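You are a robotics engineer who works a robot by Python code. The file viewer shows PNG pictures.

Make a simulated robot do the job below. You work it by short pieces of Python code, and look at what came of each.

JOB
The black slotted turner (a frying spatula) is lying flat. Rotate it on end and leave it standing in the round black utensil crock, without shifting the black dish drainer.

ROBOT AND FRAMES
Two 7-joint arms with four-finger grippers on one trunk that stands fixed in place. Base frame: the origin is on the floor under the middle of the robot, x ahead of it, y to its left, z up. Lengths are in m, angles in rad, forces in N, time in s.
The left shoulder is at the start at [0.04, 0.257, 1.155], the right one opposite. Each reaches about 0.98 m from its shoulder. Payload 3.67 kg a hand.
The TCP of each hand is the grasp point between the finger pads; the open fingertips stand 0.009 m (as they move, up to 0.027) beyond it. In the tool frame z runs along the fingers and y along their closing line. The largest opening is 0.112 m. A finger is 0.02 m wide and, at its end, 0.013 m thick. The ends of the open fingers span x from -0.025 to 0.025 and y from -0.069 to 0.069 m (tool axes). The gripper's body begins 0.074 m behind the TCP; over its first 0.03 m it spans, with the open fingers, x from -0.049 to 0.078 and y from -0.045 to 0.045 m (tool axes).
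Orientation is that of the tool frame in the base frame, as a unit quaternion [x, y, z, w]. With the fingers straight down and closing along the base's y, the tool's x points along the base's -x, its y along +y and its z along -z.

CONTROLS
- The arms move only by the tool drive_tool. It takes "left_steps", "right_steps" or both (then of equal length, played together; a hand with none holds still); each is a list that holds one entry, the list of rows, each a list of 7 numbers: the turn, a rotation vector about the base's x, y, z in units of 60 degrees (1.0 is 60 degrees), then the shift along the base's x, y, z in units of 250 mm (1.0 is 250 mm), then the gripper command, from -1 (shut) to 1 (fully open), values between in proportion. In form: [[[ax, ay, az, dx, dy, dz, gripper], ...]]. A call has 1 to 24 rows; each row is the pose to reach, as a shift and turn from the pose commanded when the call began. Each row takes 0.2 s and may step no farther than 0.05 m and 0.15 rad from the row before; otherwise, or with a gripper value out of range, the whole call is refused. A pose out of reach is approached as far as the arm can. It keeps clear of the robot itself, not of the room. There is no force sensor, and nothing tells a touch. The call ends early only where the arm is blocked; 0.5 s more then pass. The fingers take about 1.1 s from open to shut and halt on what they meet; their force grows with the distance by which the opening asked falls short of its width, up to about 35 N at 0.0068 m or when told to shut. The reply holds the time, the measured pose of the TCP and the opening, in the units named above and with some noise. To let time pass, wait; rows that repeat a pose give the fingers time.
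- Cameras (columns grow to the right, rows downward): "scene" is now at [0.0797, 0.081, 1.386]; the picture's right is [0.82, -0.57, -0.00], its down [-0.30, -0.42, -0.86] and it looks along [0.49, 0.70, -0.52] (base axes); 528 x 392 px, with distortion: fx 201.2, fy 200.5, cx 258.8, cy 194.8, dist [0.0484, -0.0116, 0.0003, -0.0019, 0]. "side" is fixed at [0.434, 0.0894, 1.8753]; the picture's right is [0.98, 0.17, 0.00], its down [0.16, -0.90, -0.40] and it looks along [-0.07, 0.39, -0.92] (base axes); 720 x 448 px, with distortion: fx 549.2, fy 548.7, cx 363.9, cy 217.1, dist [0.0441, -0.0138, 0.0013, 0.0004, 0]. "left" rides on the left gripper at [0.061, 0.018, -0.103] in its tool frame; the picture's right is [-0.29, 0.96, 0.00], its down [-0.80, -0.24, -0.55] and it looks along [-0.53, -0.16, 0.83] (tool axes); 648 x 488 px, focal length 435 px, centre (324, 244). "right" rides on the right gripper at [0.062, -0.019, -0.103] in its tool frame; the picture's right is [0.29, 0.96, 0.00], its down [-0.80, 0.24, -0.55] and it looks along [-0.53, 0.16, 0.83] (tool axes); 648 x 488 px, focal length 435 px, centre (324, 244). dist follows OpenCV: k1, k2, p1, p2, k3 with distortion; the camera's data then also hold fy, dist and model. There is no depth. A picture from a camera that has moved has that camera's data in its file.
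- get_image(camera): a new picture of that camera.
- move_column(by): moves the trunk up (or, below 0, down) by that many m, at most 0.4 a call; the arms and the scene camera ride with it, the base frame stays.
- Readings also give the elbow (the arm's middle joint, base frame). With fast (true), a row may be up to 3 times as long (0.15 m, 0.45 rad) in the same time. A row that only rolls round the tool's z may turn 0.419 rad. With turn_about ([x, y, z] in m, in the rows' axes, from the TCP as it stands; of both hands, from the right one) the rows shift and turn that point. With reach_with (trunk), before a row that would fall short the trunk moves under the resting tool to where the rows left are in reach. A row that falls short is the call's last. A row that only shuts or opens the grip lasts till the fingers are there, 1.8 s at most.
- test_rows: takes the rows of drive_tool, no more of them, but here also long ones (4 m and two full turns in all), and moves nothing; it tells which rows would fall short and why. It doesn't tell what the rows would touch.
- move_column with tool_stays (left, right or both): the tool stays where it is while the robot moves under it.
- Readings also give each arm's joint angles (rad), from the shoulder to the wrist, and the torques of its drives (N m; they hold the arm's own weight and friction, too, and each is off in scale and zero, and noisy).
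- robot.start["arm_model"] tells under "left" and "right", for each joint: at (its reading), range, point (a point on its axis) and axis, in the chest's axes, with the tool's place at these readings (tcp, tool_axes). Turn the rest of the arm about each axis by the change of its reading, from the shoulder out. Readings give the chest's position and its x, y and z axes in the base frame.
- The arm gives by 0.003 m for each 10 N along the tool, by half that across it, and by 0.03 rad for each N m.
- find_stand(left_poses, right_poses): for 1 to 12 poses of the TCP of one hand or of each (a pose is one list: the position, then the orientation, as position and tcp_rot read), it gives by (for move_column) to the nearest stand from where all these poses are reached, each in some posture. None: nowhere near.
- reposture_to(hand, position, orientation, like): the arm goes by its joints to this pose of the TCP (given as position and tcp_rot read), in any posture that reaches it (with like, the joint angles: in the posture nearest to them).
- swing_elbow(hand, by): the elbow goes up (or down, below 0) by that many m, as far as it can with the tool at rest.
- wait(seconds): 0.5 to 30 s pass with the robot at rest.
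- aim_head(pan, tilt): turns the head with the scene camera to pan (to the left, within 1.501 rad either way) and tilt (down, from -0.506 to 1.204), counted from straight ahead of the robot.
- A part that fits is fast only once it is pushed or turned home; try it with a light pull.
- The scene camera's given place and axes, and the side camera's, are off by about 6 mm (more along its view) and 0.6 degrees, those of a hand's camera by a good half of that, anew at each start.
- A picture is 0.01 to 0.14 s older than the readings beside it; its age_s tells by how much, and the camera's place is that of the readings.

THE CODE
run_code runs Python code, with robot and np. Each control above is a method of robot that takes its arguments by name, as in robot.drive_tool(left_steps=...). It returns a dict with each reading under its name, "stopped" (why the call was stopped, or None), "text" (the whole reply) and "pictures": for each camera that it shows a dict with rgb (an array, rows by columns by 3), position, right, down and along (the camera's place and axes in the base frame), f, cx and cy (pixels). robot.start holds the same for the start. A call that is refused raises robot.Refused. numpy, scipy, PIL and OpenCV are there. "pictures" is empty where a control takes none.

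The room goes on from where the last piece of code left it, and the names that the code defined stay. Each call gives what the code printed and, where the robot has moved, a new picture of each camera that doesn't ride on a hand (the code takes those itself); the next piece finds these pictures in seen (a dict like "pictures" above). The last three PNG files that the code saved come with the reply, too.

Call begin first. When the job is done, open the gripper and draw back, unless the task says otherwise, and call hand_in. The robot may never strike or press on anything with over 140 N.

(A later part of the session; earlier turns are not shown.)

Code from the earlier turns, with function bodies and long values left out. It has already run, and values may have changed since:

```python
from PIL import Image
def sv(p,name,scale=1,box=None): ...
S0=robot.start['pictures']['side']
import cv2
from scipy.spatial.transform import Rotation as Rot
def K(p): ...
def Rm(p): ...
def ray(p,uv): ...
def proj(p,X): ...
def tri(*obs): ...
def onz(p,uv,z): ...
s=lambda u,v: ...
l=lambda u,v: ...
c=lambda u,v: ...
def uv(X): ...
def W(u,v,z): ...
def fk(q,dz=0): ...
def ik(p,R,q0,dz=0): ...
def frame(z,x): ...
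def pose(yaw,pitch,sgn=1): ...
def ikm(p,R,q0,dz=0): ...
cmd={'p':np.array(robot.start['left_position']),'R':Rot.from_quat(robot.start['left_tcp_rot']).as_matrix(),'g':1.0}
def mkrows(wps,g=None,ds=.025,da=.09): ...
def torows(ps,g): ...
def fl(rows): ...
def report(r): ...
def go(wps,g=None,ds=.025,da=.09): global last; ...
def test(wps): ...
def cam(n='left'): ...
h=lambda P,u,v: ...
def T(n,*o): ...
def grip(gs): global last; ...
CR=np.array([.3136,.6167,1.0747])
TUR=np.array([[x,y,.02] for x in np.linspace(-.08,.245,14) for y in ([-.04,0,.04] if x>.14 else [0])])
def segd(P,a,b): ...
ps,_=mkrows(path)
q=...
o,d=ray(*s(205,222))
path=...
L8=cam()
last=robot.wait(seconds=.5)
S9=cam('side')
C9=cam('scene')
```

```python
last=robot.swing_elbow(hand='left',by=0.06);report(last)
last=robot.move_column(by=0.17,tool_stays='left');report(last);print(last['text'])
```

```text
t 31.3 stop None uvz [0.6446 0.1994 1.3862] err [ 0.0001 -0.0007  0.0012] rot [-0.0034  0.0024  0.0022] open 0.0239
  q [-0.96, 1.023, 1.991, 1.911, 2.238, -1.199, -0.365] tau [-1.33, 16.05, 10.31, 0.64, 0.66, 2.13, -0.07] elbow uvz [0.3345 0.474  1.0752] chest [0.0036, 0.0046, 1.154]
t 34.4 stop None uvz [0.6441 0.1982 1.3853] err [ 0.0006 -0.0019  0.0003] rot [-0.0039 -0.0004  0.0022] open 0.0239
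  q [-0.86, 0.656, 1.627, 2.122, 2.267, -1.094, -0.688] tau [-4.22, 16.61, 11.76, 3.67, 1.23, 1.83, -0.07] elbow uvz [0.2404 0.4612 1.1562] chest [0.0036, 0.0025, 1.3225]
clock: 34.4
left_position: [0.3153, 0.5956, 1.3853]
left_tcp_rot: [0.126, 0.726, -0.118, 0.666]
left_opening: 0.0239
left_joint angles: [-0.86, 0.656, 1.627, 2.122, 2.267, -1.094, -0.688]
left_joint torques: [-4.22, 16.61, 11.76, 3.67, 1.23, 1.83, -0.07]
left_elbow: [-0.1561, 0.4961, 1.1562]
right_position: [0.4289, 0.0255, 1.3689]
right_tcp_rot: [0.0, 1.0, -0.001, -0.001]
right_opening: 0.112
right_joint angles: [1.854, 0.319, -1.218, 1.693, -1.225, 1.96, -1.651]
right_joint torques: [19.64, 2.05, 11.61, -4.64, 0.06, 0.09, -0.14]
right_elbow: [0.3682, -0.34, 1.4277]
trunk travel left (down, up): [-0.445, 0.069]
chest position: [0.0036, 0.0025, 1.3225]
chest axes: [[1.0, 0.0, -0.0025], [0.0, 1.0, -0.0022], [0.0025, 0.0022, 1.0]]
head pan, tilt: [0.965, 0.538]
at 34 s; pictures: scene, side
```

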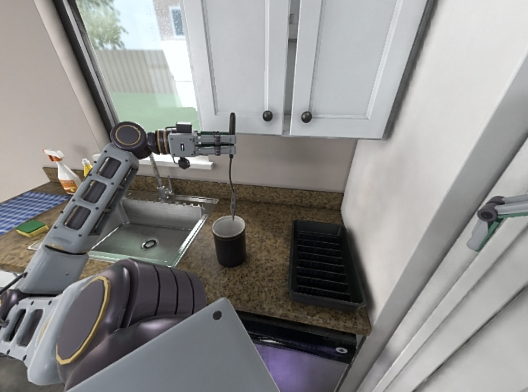

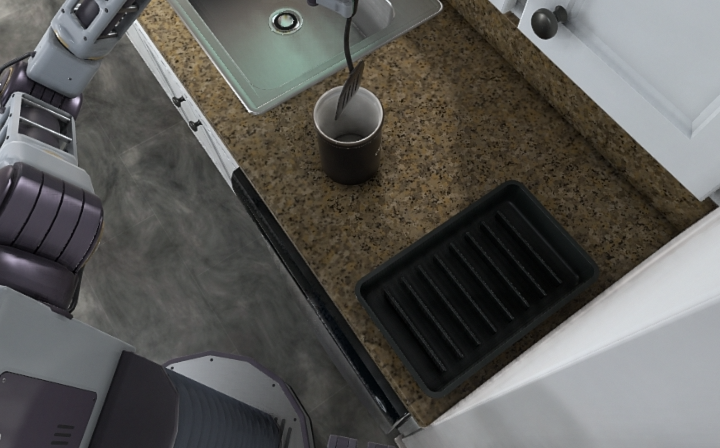

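```python
def meas(r=None):
    r=r or last;return np.array(r['left_position']),Rot.from_quat(r['left_tcp_rot']).as_matrix()
BL=np.array([[.15,0,.022],[.152,.02,.022],[.18,.039,.022],[.24,.038,.022],[.247,.03,.022],[.247,-.03,.022],[.24,-.038,.022],[.18,-.039,.022],[.152,-.02,.022]])
def overlay(P,name,box,sc,gamma=.75):
    p,R=meas()
    im=(255*(np.asarray(P['rgb'])/255.)**gamma).astype(np.uint8)[box[1]:box[3],box[0]:box[2]]
    im=np.ascontiguousarray(cv2.resize(im,None,fx=sc,fy=sc,interpolation=cv2.INTER_CUBIC))
    a=np.linspace(0,2*np.pi,24,endpoint=False)
    for X,col in [(p+BL@R.T,(255,0,0)),(CR+.058*np.c_[np.cos(a),np.sin(a),0*a],(0,255,0)),(p+np.array([[-.077,0,.012],[.038,0,.016]])@R.T,(255,255,0))]:
        for x in (proj(P,X)-box[:2]+.5)*sc: cv2.circle(im,(int(x[0]),int(x[1])),2,col,-1)
    Image.fromarray(im).save(name)
S=cam('side');C=cam('scene')
overlay(S,'s.png',(280,20,420,200),6);overlay(C,'c.png',(170,100,290,280),6)
p,R=meas();print(p+R@[.247,0,.022]-CR)
```

```text
[ 0.0022 -0.0222  0.0626]
at 34 s; pictures: s.png, c.png
```

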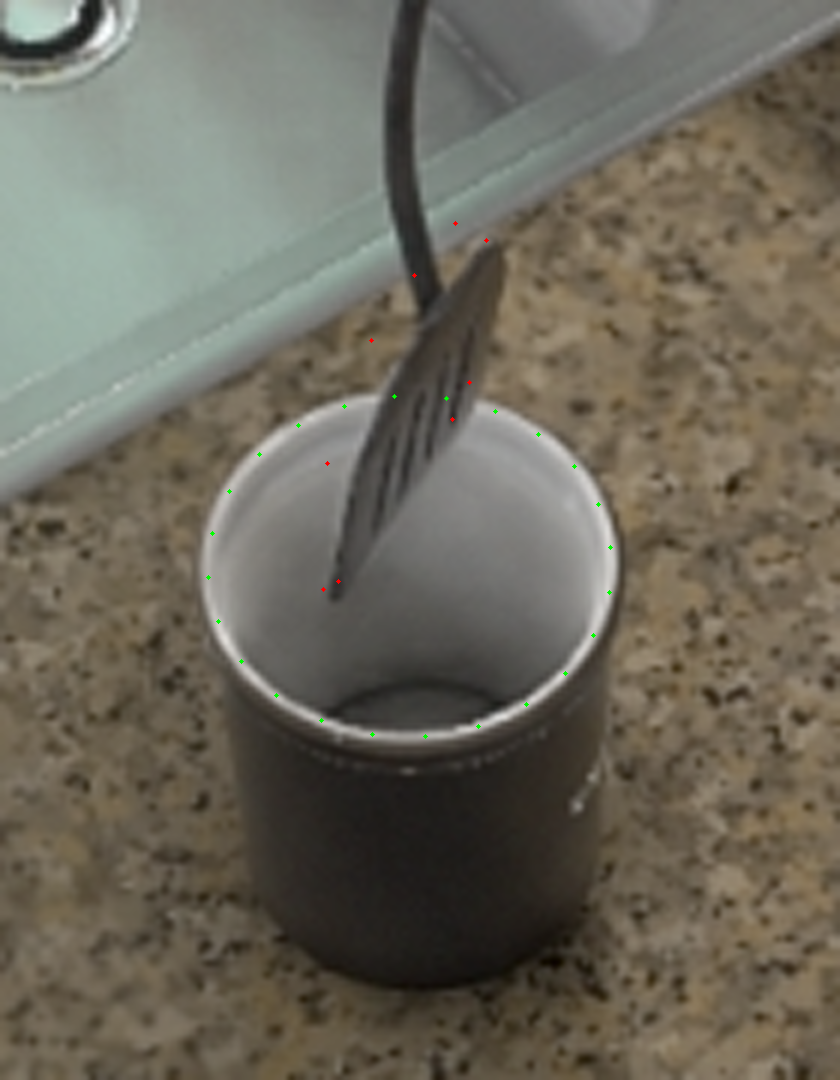

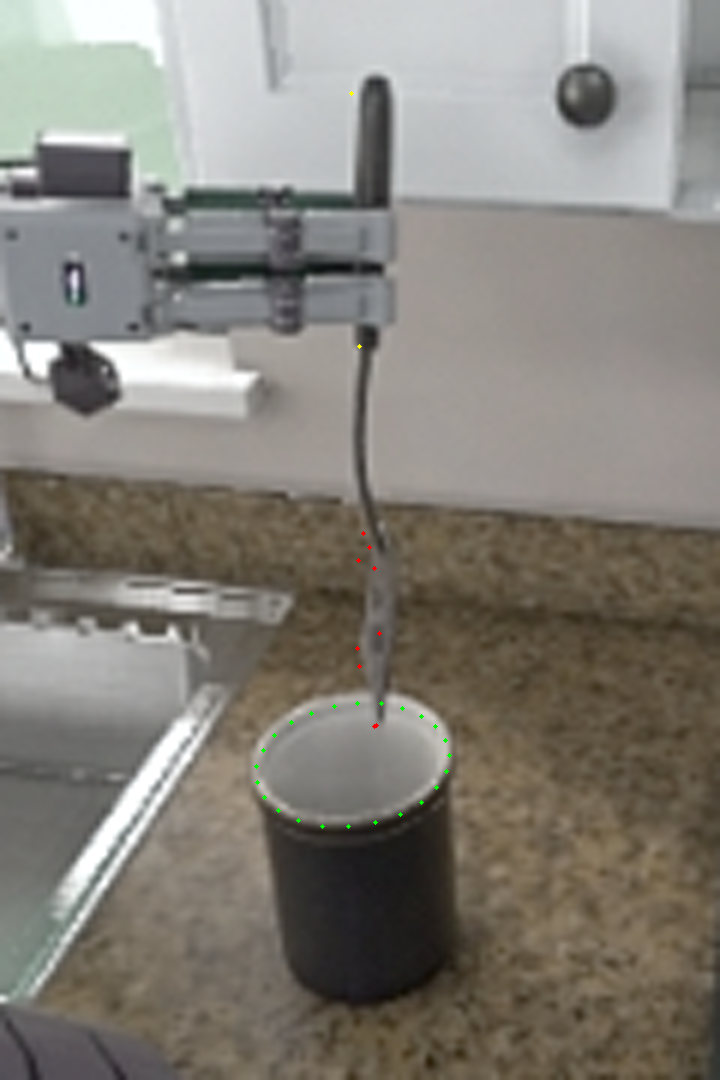

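```python
TIP=np.array([.247,-.003,.025]);BL=BL+[0,-.003,.003];BL[[0,1,8],2]=.032;BL[[2,7],2]=.030
def tp(z,pt,off=(0,0),yaw=-20):
    R=pose(yaw,pt,-1);return (np.array([CR[0]+off[0],CR[1]+off[1],z])-R@TIP,R)
test([tp(1.09,90),tp(.96,92),tp(.94,102),tp(.915,103),(tp(.915,103)[0]-.08*pose(-20,100,-1)[:,2],pose(-20,103,-1))])
go([tp(1.125,90),tp(1.085,90)],ds=.012,da=.04)
last=robot.wait(seconds=.5)
S=cam('side');C=cam('scene')
overlay(S,'s.png',(280,20,420,200),6);overlay(C,'c.png',(170,100,290,280),6)
p,R=meas();print(p+R@TIP-CR)
```

```text
every row is in reach
t 36.5 stop None uvz [0.6499 0.2384 1.3341] err [-0.0001  0.      0.0021] rot [-0.0011  0.0016  0.0037] open 0.0239
  q [-0.702, 0.529, 1.513, 2.053, 2.262, -1.192, -0.85] tau [-4.5, 19.2, 10.85, 6.98, 1.42, 1.51, -0.1] elbow uvz [0.2228 0.4276 1.1038] chest [0.0033, 0.0029, 1.3257]
[-0.0002 -0.0003  0.0124]
at 37 s; pictures: scene, side, s.png, c.png
```

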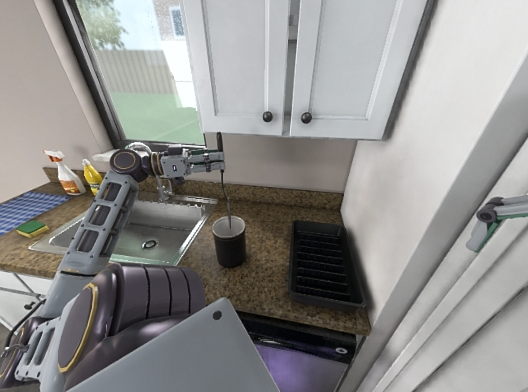

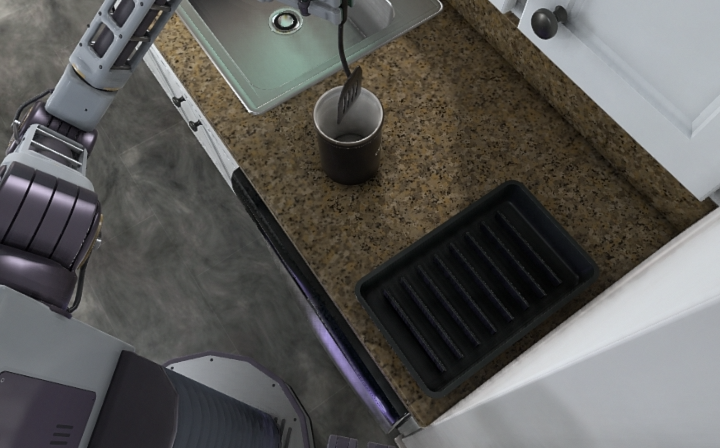

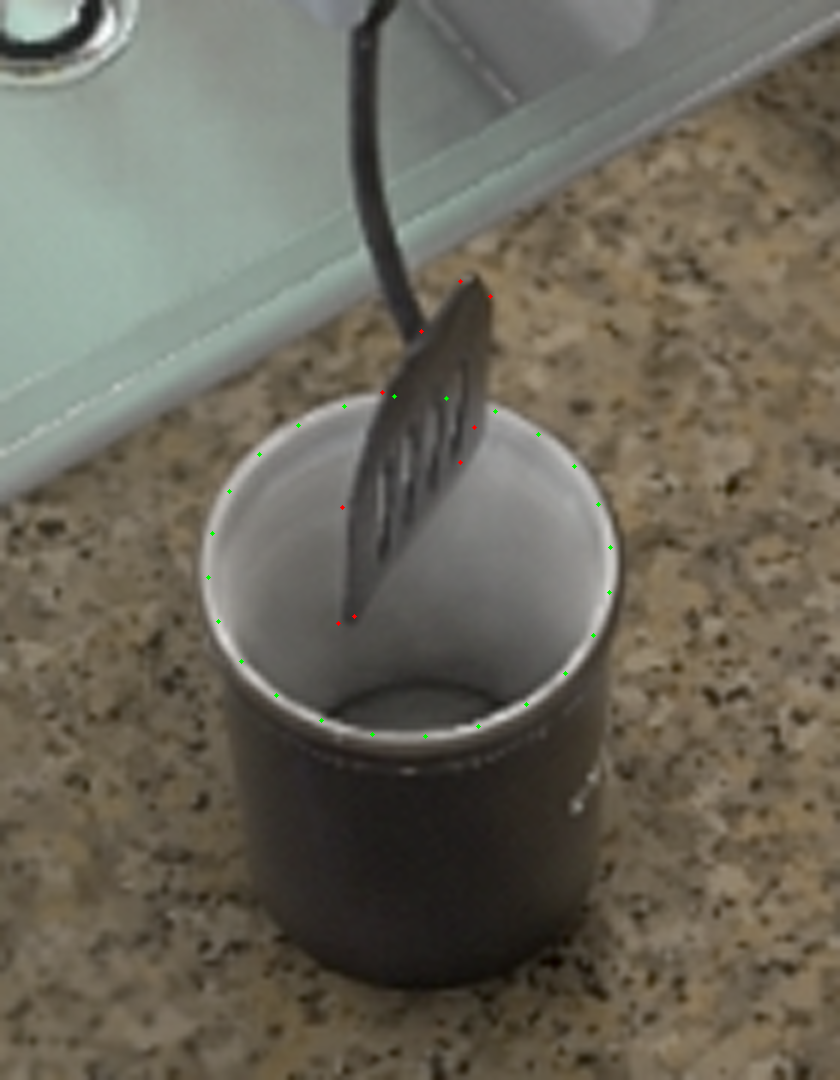

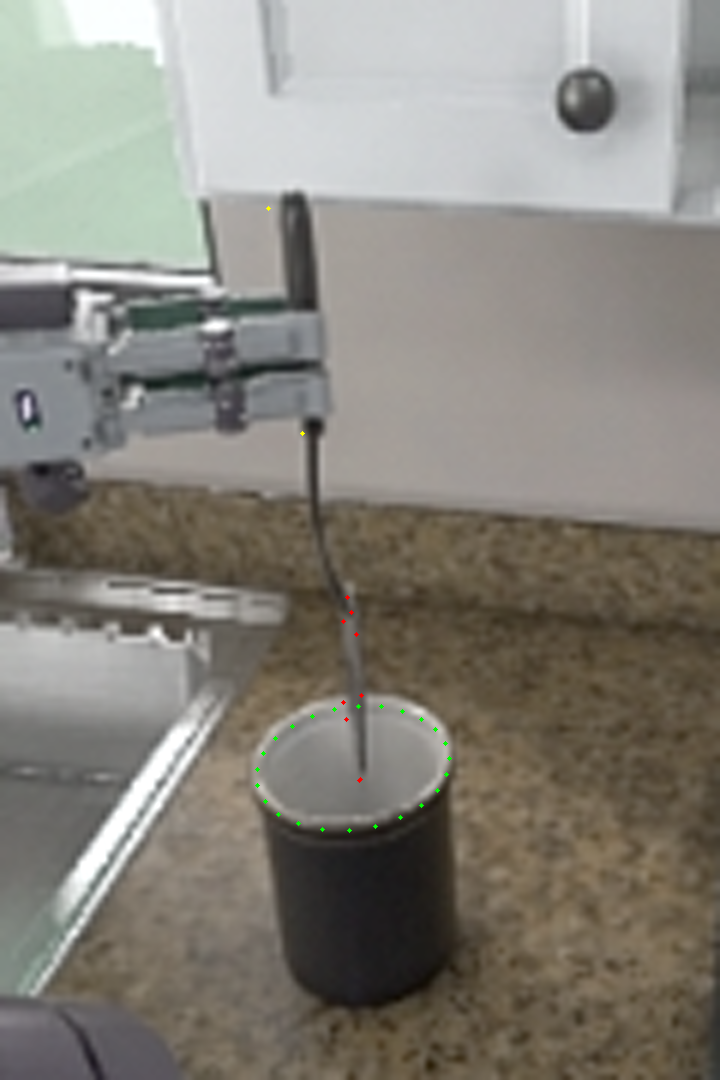

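```python
go([tp(1.04,90)],ds=.008,da=.04)
go([tp(1.0,90)],ds=.008,da=.04)
go([tp(.965,92)],ds=.008,da=.04)
last=robot.wait(seconds=.5)
S=cam('side');C=cam('scene')
overlay(S,'s.png',(280,20,420,200),6);overlay(C,'c.png',(170,100,290,280),6)
p,R=meas();print(p+R@TIP-CR)
```

```text
t 38.6 stop None uvz [0.6484 0.237  1.2892] err [-0.0002 -0.002   0.0022] rot [-0.0025  0.0019  0.0023] open 0.0239
  q [-0.682, 0.452, 1.443, 2.056, 2.244, -1.203, -0.939] tau [-4.43, 17.43, 10.61, 8.07, 1.47, 1.4, -0.15] elbow uvz [0.2061 0.4123 1.0889] chest [0.0029, 0.0014, 1.3242]
t 40.1 stop None uvz [0.6488 0.2367 1.2474] err [ 0.0003 -0.0019  0.0004] rot [0.0002 0.0014 0.0023] open 0.0239
  q [-0.665, 0.391, 1.379, 2.039, 2.227, -1.216, -1.028] tau [-3.92, 18.1, 10.49, 9.2, 1.58, 1.33, -0.1] elbow uvz [0.1945 0.4027 1.0746] chest [0.0025, 0.0024, 1.3245]
t 41.6 stop None uvz [0.6445 0.2466 1.2126] err [-0.0016 -0.0009  0.0016] rot [-0.0027  0.0066 -0.0022] open 0.0239
  q [-0.628, 0.323, 1.34, 2.0, 2.227, -1.262, -1.117] tau [-4.65, 17.08, 9.97, 9.78, 1.78, 0.98, -0.09] elbow uvz [0.1801 0.3798 1.0601] chest [0.0027, 0.0023, 1.3245]
[-0.0008 -0.0016 -0.108 ]
at 42 s; pictures: scene, side, s.png, c.png
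```

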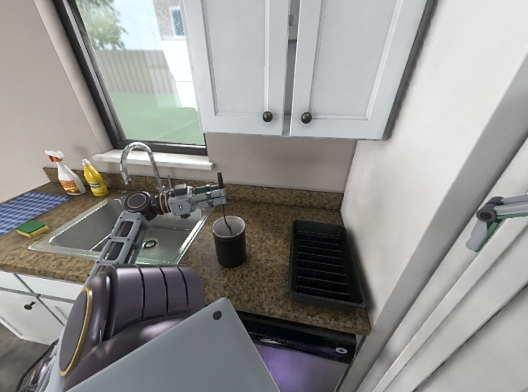

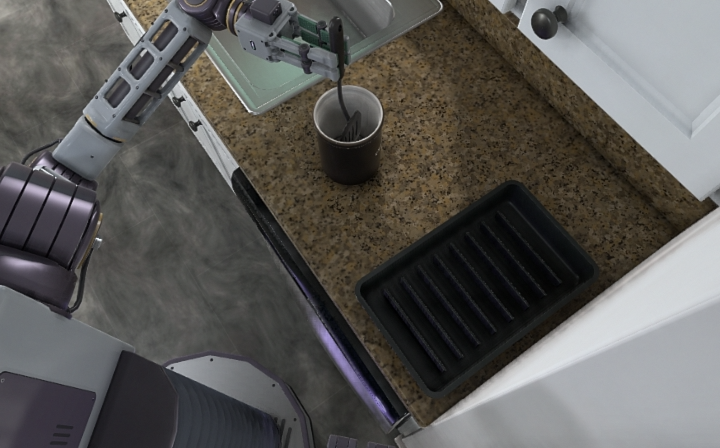

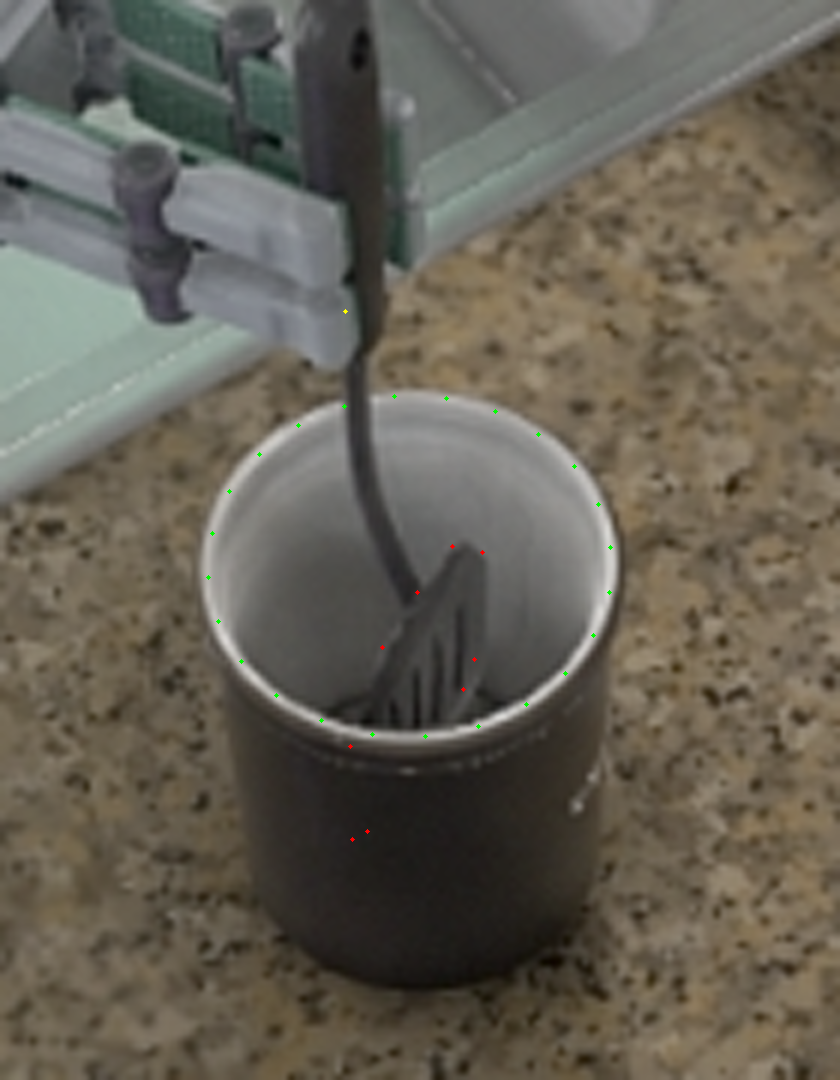

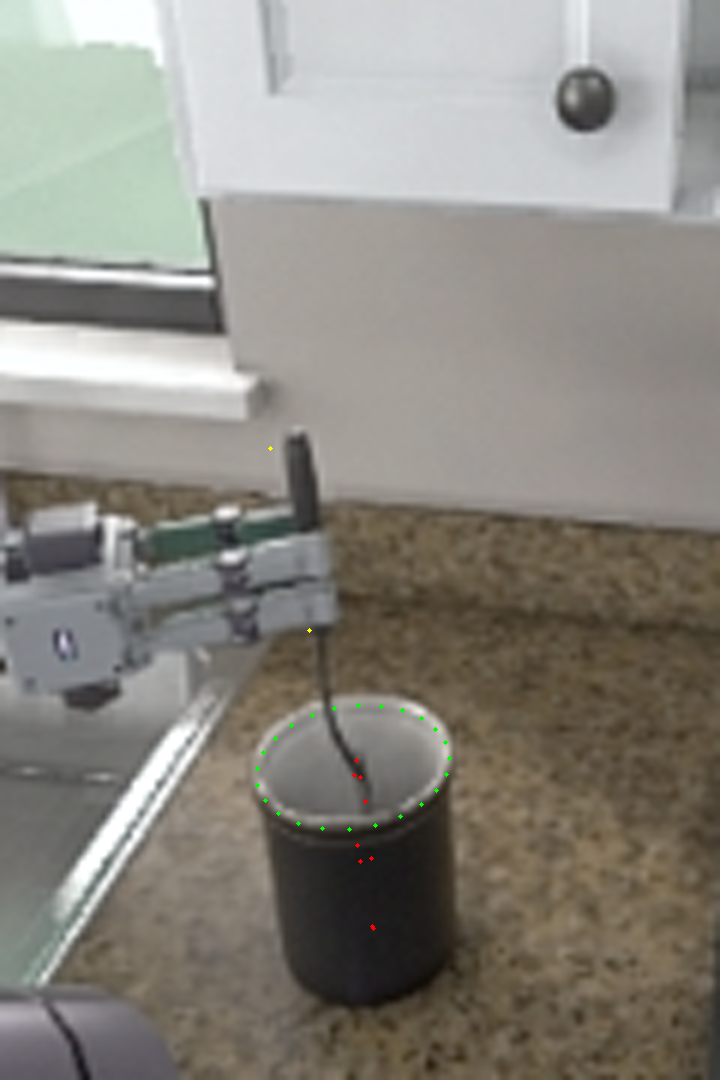

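```python
go([tp(.944,101)],ds=.008,da=.03)
def gray(P): return cv2.cvtColor(np.asarray(P['rgb']).astype(np.uint8),cv2.COLOR_RGB2GRAY).astype(np.float32)
def stepinfo():
    global last
    ts=[]
    for i in range(2):
        last=robot.wait(seconds=.5);ts.append(last['left_joint torques'])
    p,R=meas();t=np.mean(ts,0)
    print('   tip',(p+R@TIP-CR*[1,1,0]),'tau',t.round(2));return t
t0=stepinfo();La=cam()
import io,contextlib
for z in [.940,.937,.934,.931]:
    with contextlib.redirect_stdout(io.StringIO()): go([tp(z,101)],ds=.003)
    t=stepinfo()
    if np.abs(t-t0)[4:].max()>.3: print('contact?');break
S=cam('side');Lb=cam();sv(Lb,'l.png',1.5)
overlay(S,'s.png',(280,20,420,200),6)
```

```text
t 43.7 stop None uvz [0.6302 0.2811 1.1837] err [-0.0005  0.0004  0.002 ] rot [ 0.0015 -0.0023  0.0038] open 0.0239
  q [-0.55, 0.232, 1.346, 1.892, 2.334, -1.368, -1.265] tau [-4.42, 18.53, 9.11, 11.79, 1.91, 0.75, -0.11] elbow uvz [0.1696 0.3524 1.0349] chest [0.0041, 0.0019, 1.3235]
   tip [0.0001 0.0003 0.9463] tau [-4.84 18.2   9.02 11.6   1.86  0.84 -0.12]
   tip [-0.0006  0.0002  0.942 ] tau [-4.82 17.88  8.89 11.77  1.9   0.8  -0.12]
   tip [0.0001 0.0004 0.9386] tau [-4.46 17.81  8.73 11.82  1.9   0.79 -0.12]
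   tip [-0.0015 -0.0009  0.9364] tau [-4.97 17.87  9.12 11.82  1.88  0.74 -0.12]
   tip [-0.0002 -0.0004  0.9339] tau [-4.84 17.63  8.96 11.82  1.88  0.72 -0.11]
at 51 s; pictures: scene, side, l.png, s.png
```

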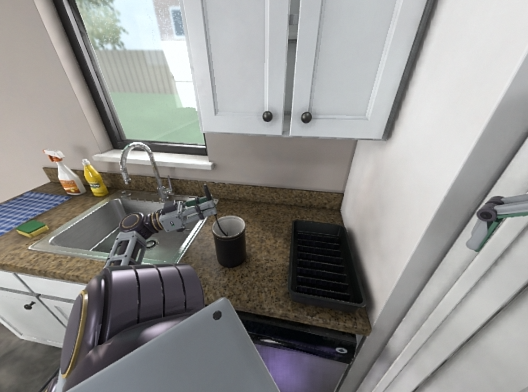

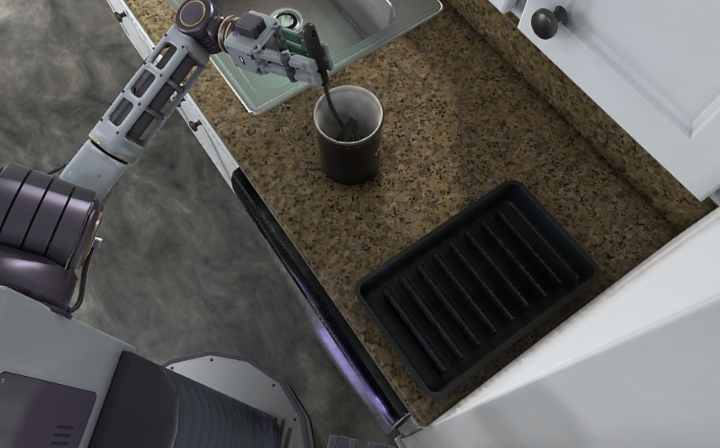

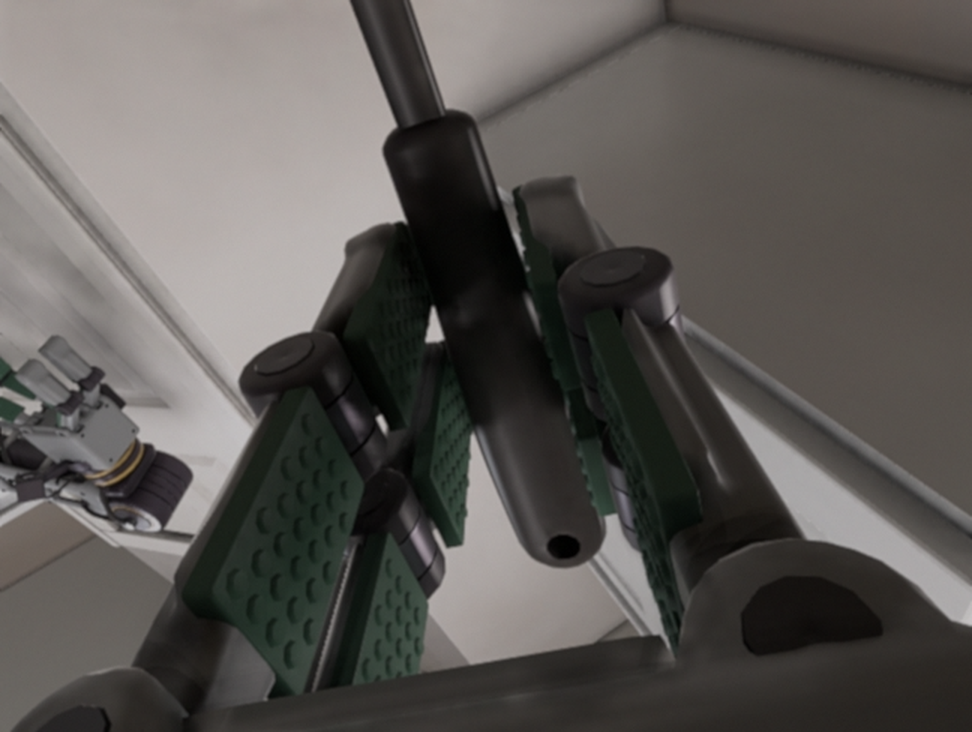

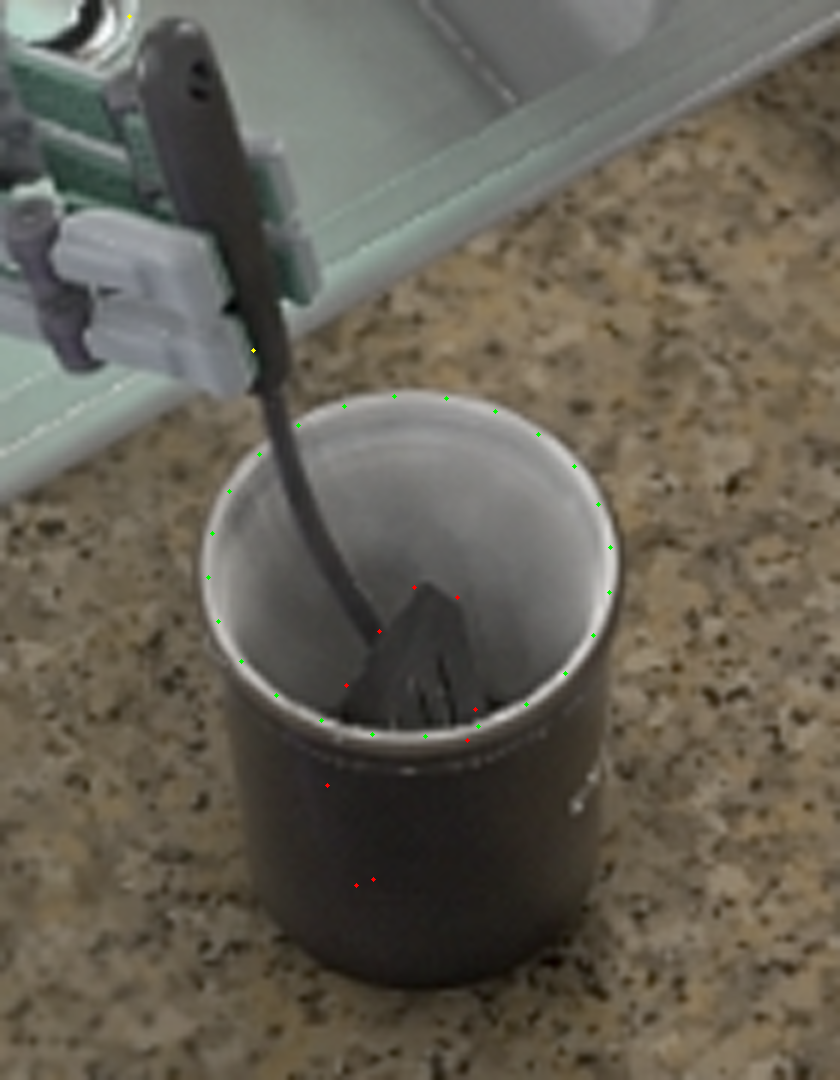

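```python
go([tp(.933,105)],ds=.008,da=.02)
t0=stepinfo()
for z in np.arange(.930,.911,-.002):
    with contextlib.redirect_stdout(io.StringIO()): go([tp(z,105)],ds=.003)
    print(round(z,3),end='');t=stepinfo()
    if np.abs(t-t0)[4:].max()>.25: print('contact?');break
S=cam('side');Lb=cam();sv(Lb,'l.png',1.5)
overlay(S,'s.png',(280,20,420,200),6)
```

```text
t 52.3 stop None uvz [0.6227 0.296  1.1674] err [-0.0009 -0.      0.0023] rot [-0.0032  0.0062  0.0003] open 0.0239
  q [-0.529, 0.201, 1.344, 1.834, 2.381, -1.414, -1.321] tau [-5.07, 18.11, 8.63, 12.03, 1.9, 0.66, -0.14] elbow uvz [0.1635 0.3387 1.03  ] chest [0.0041, 0.002, 1.3236]
   tip [-0.0026 -0.0006  0.9347] tau [-5.04 18.01  8.7  12.06  1.9   0.68 -0.12]
0.93   tip [-0.0021 -0.0017  0.9308] tau [-5.1  17.47  8.59 12.18  1.88  0.69 -0.12]
0.928   tip [-0.0015 -0.0018  0.9292] tau [-5.02 18.03  8.72 12.24  1.88  0.66 -0.12]
0.926   tip [-0.0019 -0.0018  0.9266] tau [-5.06 18.01  8.6  12.23  1.88  0.66 -0.11]
0.924   tip [-0.0009 -0.0005  0.9253] tau [-4.94 17.    8.04 11.68  1.52  0.5  -0.12]
contact?
at 59 s; pictures: scene, side, l.png, s.png
```

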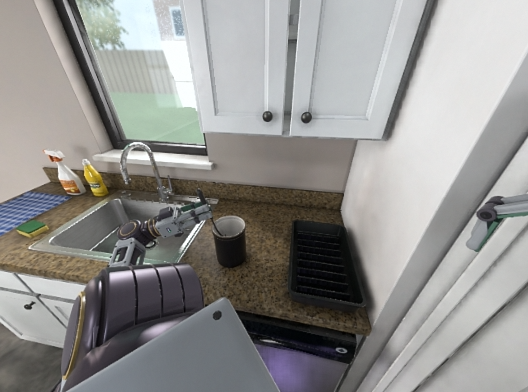

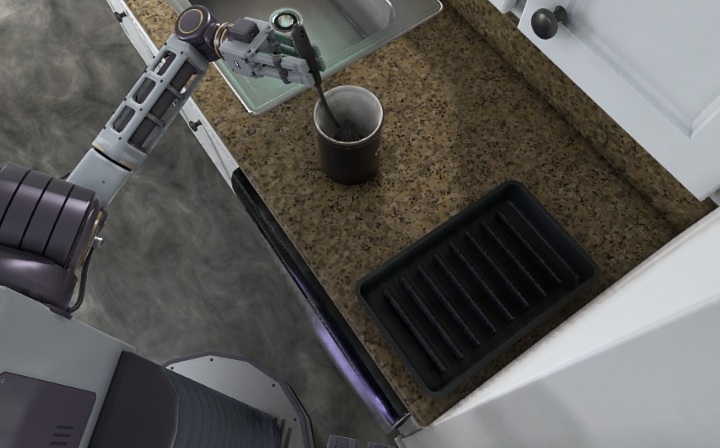

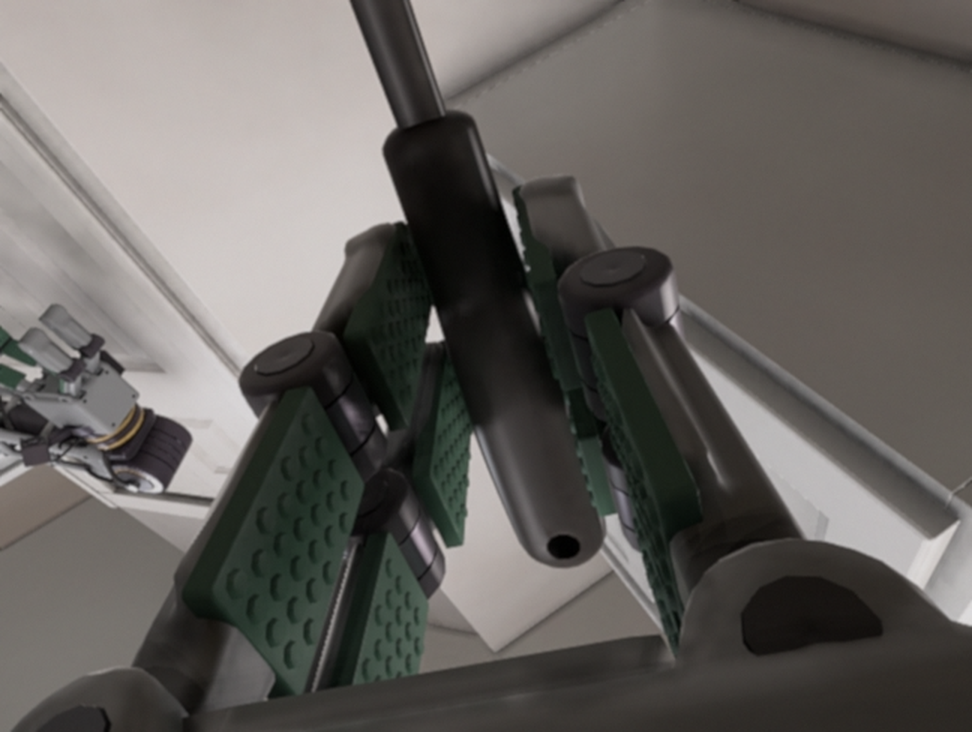

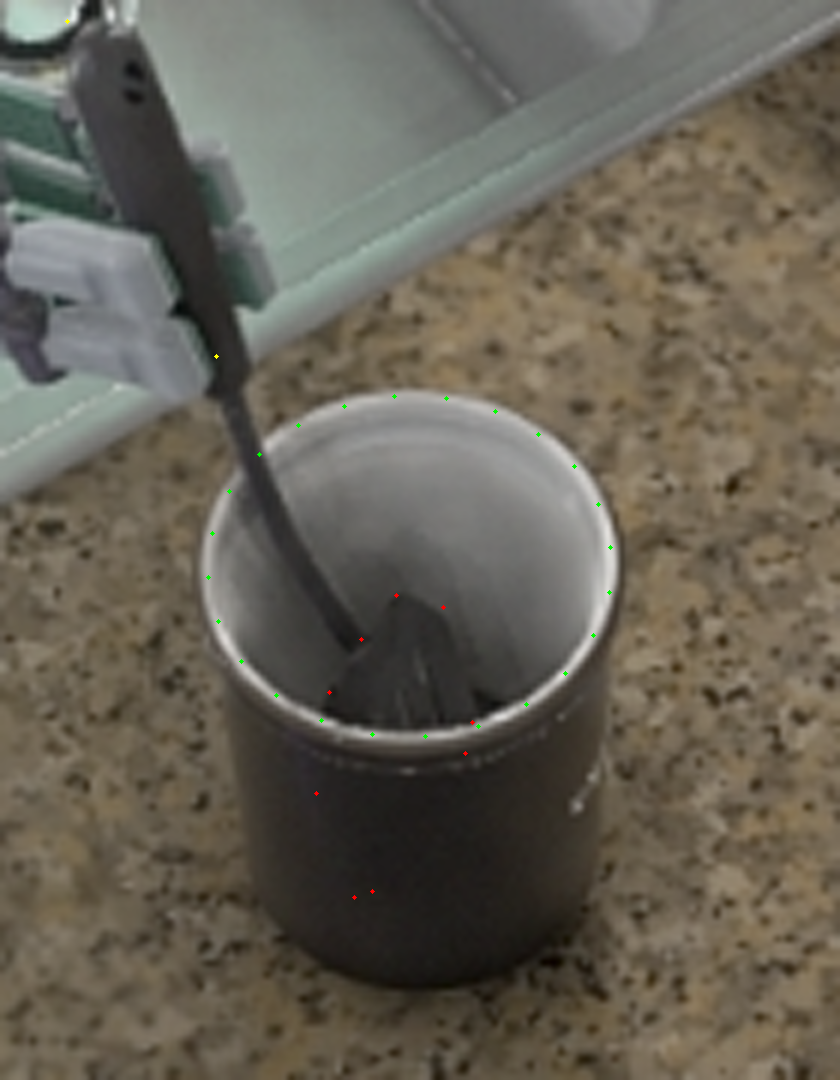

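```python
grip([-.64,-.6,-.56,-.52,-.48,-.44,-.4,-.3,-.2,-.1,0,.1,.2])
last=robot.wait(seconds=1.5)
S=cam('side');Lb=cam();sv(Lb,'l.png',1.5)
sv(S,'s.png',5,(230,0,420,200))
```

```text
t 62.5 stop None uvz [0.6218 0.2955 1.1569] err [-0.0012 -0.001   0.0008] rot [-0.0034  0.003  -0.0029] open 0.0669
  q [-0.517, 0.195, 1.337, 1.817, 2.372, -1.428, -1.337] tau [-4.52, 18.11, 8.39, 11.79, 1.64, 0.66, -0.16] elbow uvz [0.1643 0.3376 1.0261] chest [0.0041, 0.0019, 1.3236]
at 64 s; pictures: scene, side, l.png, s.png
```

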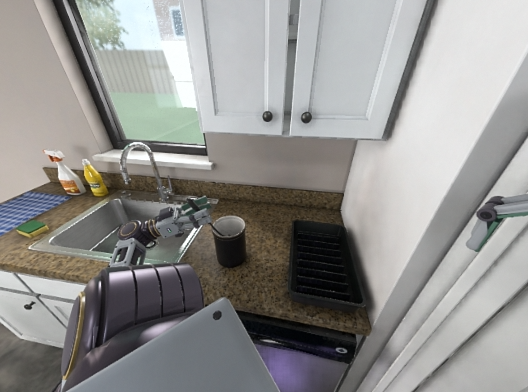

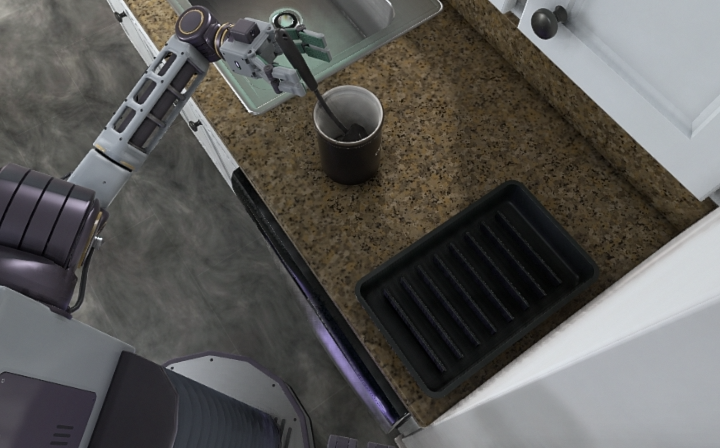

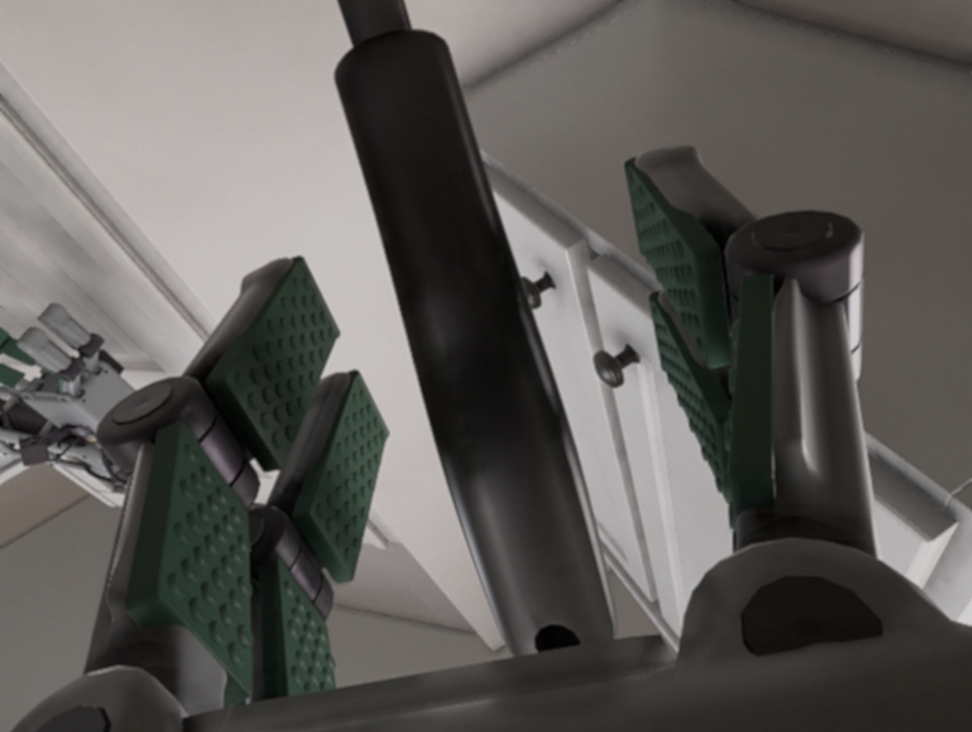

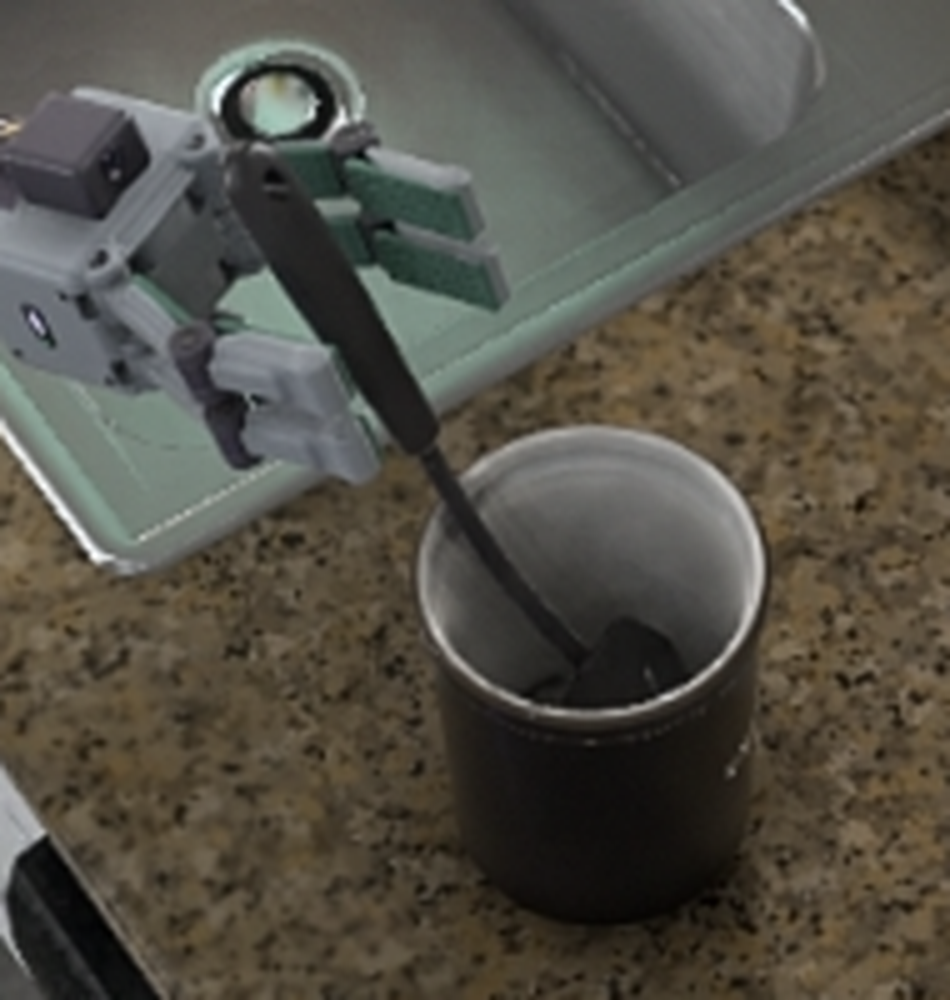

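```python
grip([.5,.8,1,1])
d=np.array([np.cos(np.radians(-20)),np.sin(np.radians(-20)),0])
p0=cmd['p'].copy()
w=[(p0-.11*d,cmd['R']),(p0-.15*d+[0,0,.10],pose(-20,92,-1))]
test(w)
go(w[:1],ds=.012)
S=cam('side');sv(S,'s.png',4,(170,0,420,200))
```

```text
t 65.6 stop None uvz [0.6225 0.2959 1.1581] err [-0.0009 -0.0002  0.002 ] rot [-0.0009  0.0029  0.0007] open 0.112
  q [-0.517, 0.195, 1.337, 1.817, 2.372, -1.428, -1.34] tau [-4.93, 17.67, 8.38, 12.1, 1.65, 0.61, -0.13] elbow uvz [0.1643 0.3376 1.0261] chest [0.0041, 0.0019, 1.3236]
every row is in reach
t 68.0 stop None uvz [0.5742 0.3944 1.1571] err [-0.0014 -0.0024  0.001 ] rot [-0.0009  0.0029  0.0007] open 0.112
  q [-0.607, 0.223, 1.499, 1.649, 2.485, -1.625, -1.344] tau [-8.75, 18.4, 9.08, 11.56, 1.67, 0.62, -0.12] elbow uvz [0.1541 0.3658 1.0451] chest [0.0034, 0.0034, 1.3231]
at 68 s; pictures: scene, side, s.png
```

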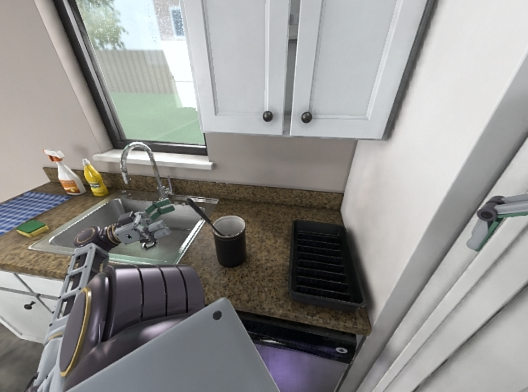

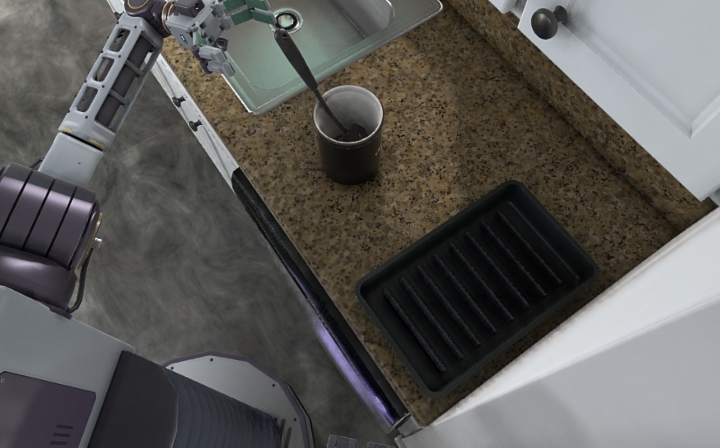

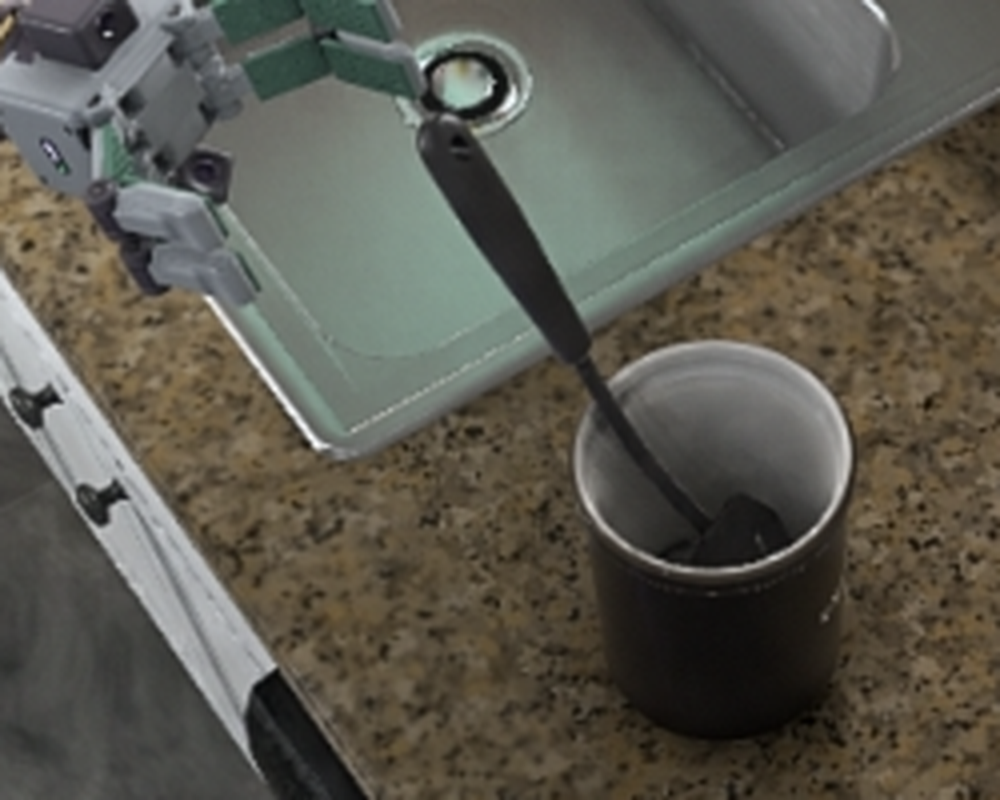

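```python
Sa=S
w=[(p0-.16*d+[0,0,.03],pose(-20,98,-1)),(p0-.19*d+[0,0,.16],pose(-20,88,-1))]
test(w);go(w,ds=.02,da=.05)
last=robot.wait(seconds=8)
S=cam('side');C=cam('scene')
def shift(A,B,box):
    a=gray(A)[box[1]:box[3],box[0]:box[2]];b=gray(B)[box[1]:box[3],box[0]:box[2]]
    M=np.eye(2,3,dtype=np.float32)
    cc,M=cv2.findTransformECC(a,b,M,cv2.MOTION_TRANSLATION,(3,100,1e-6));return round(cc,3),M[:,2]
print('drainer far corner',shift(S0,S,(480,183,560,215)),'near corner',shift(S0,S,(345,265,385,320)),'right',shift(S0,S,(565,235,610,300)))
print('crock',shift(S0,S,(355,100,392,190)),'turner over 10 s',shift(Sa,S,(285,45,325,100)))
sv(S,'s.png',4,(230,0,430,200));sv(C,'c.png',7,(160,170,280,280))
```

```text
every row is in reach
t 70.5 stop None uvz [0.5438 0.468  1.3187] err [0.0003 0.0009 0.0026] rot [0.0014 0.0022 0.0006] open 0.112
  q [-0.836, 0.461, 1.89, 1.62, 2.457, -1.745, -0.997] tau [-12.04, 17.38, 9.95, 8.1, 1.41, 1.11, -0.14] elbow uvz [0.1777 0.4477 1.1295] chest [0.003, 0.0037, 1.3231]
drainer far corner (0.996, array([ 0.1123, -0.092 ], dtype=float32)) near corner (0.993, array([0.1523, 0.0737], dtype=float32)) right (0.998, array([ 0.0462, -0.0772], dtype=float32))
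crock (0.986, array([ 0.2068, -0.1056], dtype=float32)) turner over 10 s (0.999, array([-0.0487, -0.0416], dtype=float32))
at 78 s; pictures: scene, side, s.png, c.png
```

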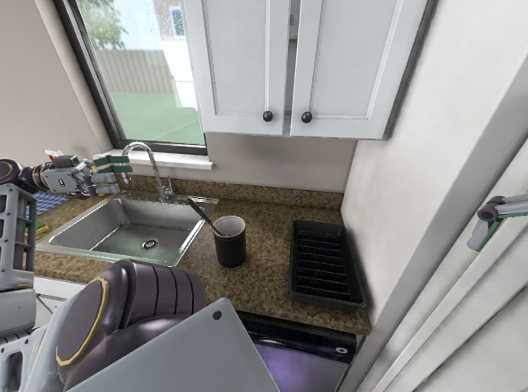

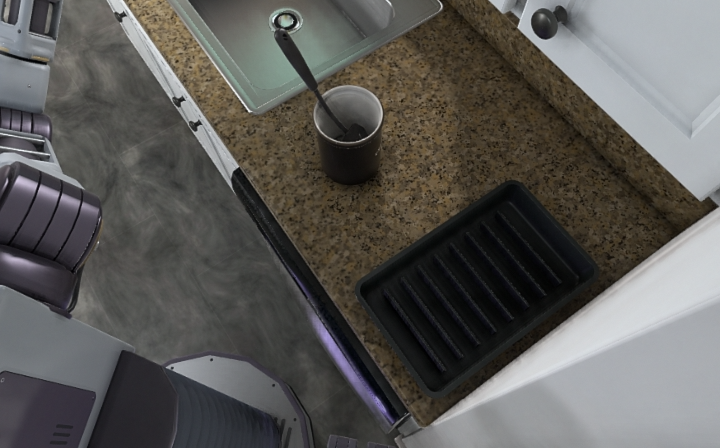

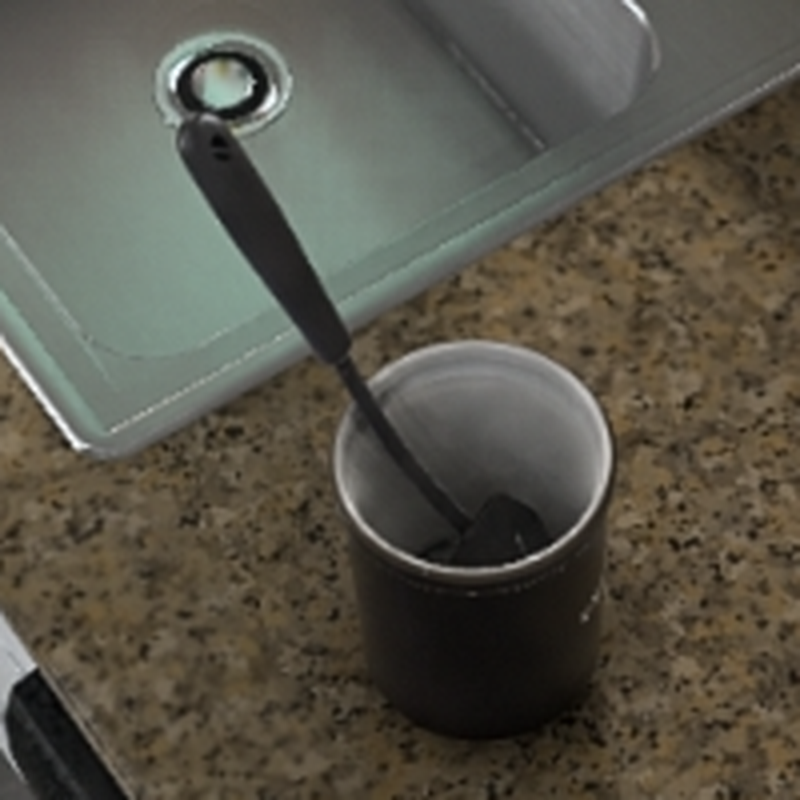

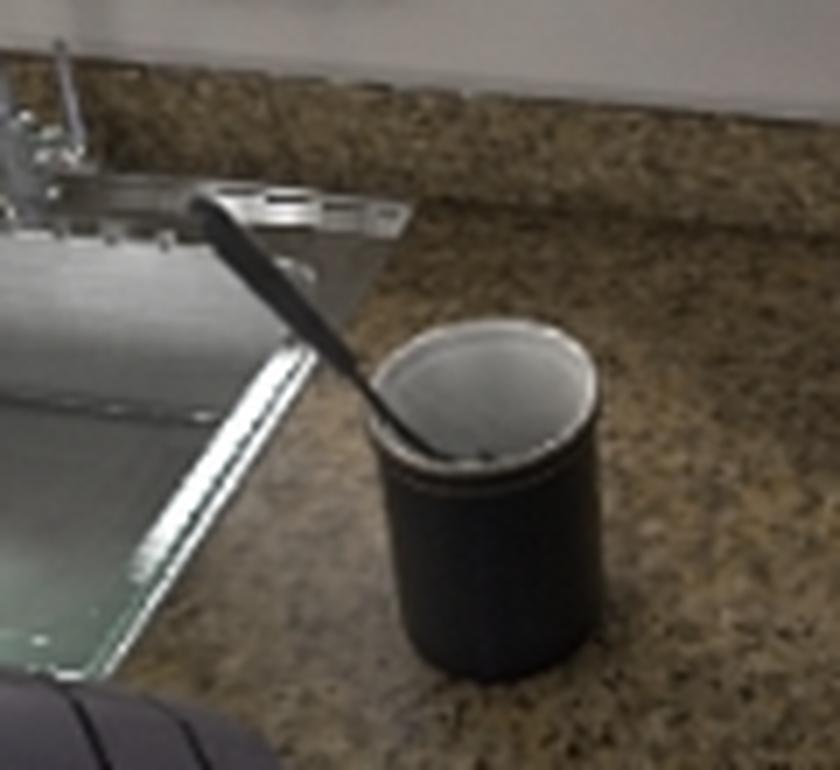

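```python
s2=lambda u,v:(S,(230+u/4-.375,v/4-.375));c2=lambda u,v:(C,(160+u/7-.43,170+v/7-.43))
A,e=tri(s2(203,125),c2(203,200));print('handle end',A-CR,e)
B,e=tri(s2(339,355),c2(354,372));print('handle start',B-CR,e)
v=A-B;print('handle lean deg',np.degrees(np.arctan2(np.linalg.norm(v[:2]),v[2])),np.linalg.norm(v))
hz=A[2]-.9255;print('overall lean from height',np.degrees(np.arccos(min(1,hz/.322))))
tip=A-v/np.linalg.norm(v)*.322;print('tip est',tip-CR*[1,1,0])
```

```text
handle end [-0.1084  0.0365  0.1416] [0.0016 0.0016]
handle start [-0.0599  0.0173  0.0336] [0.0003 0.0003]
handle lean deg 25.757384781503625 0.11988386080992393
overall lean from height 25.42189029997284
tip est [ 0.0217 -0.015   0.9263]
at 78 s; pictures: none, as the robot has not moved
```

Request:
hand_in()

```text
Handed in.
```

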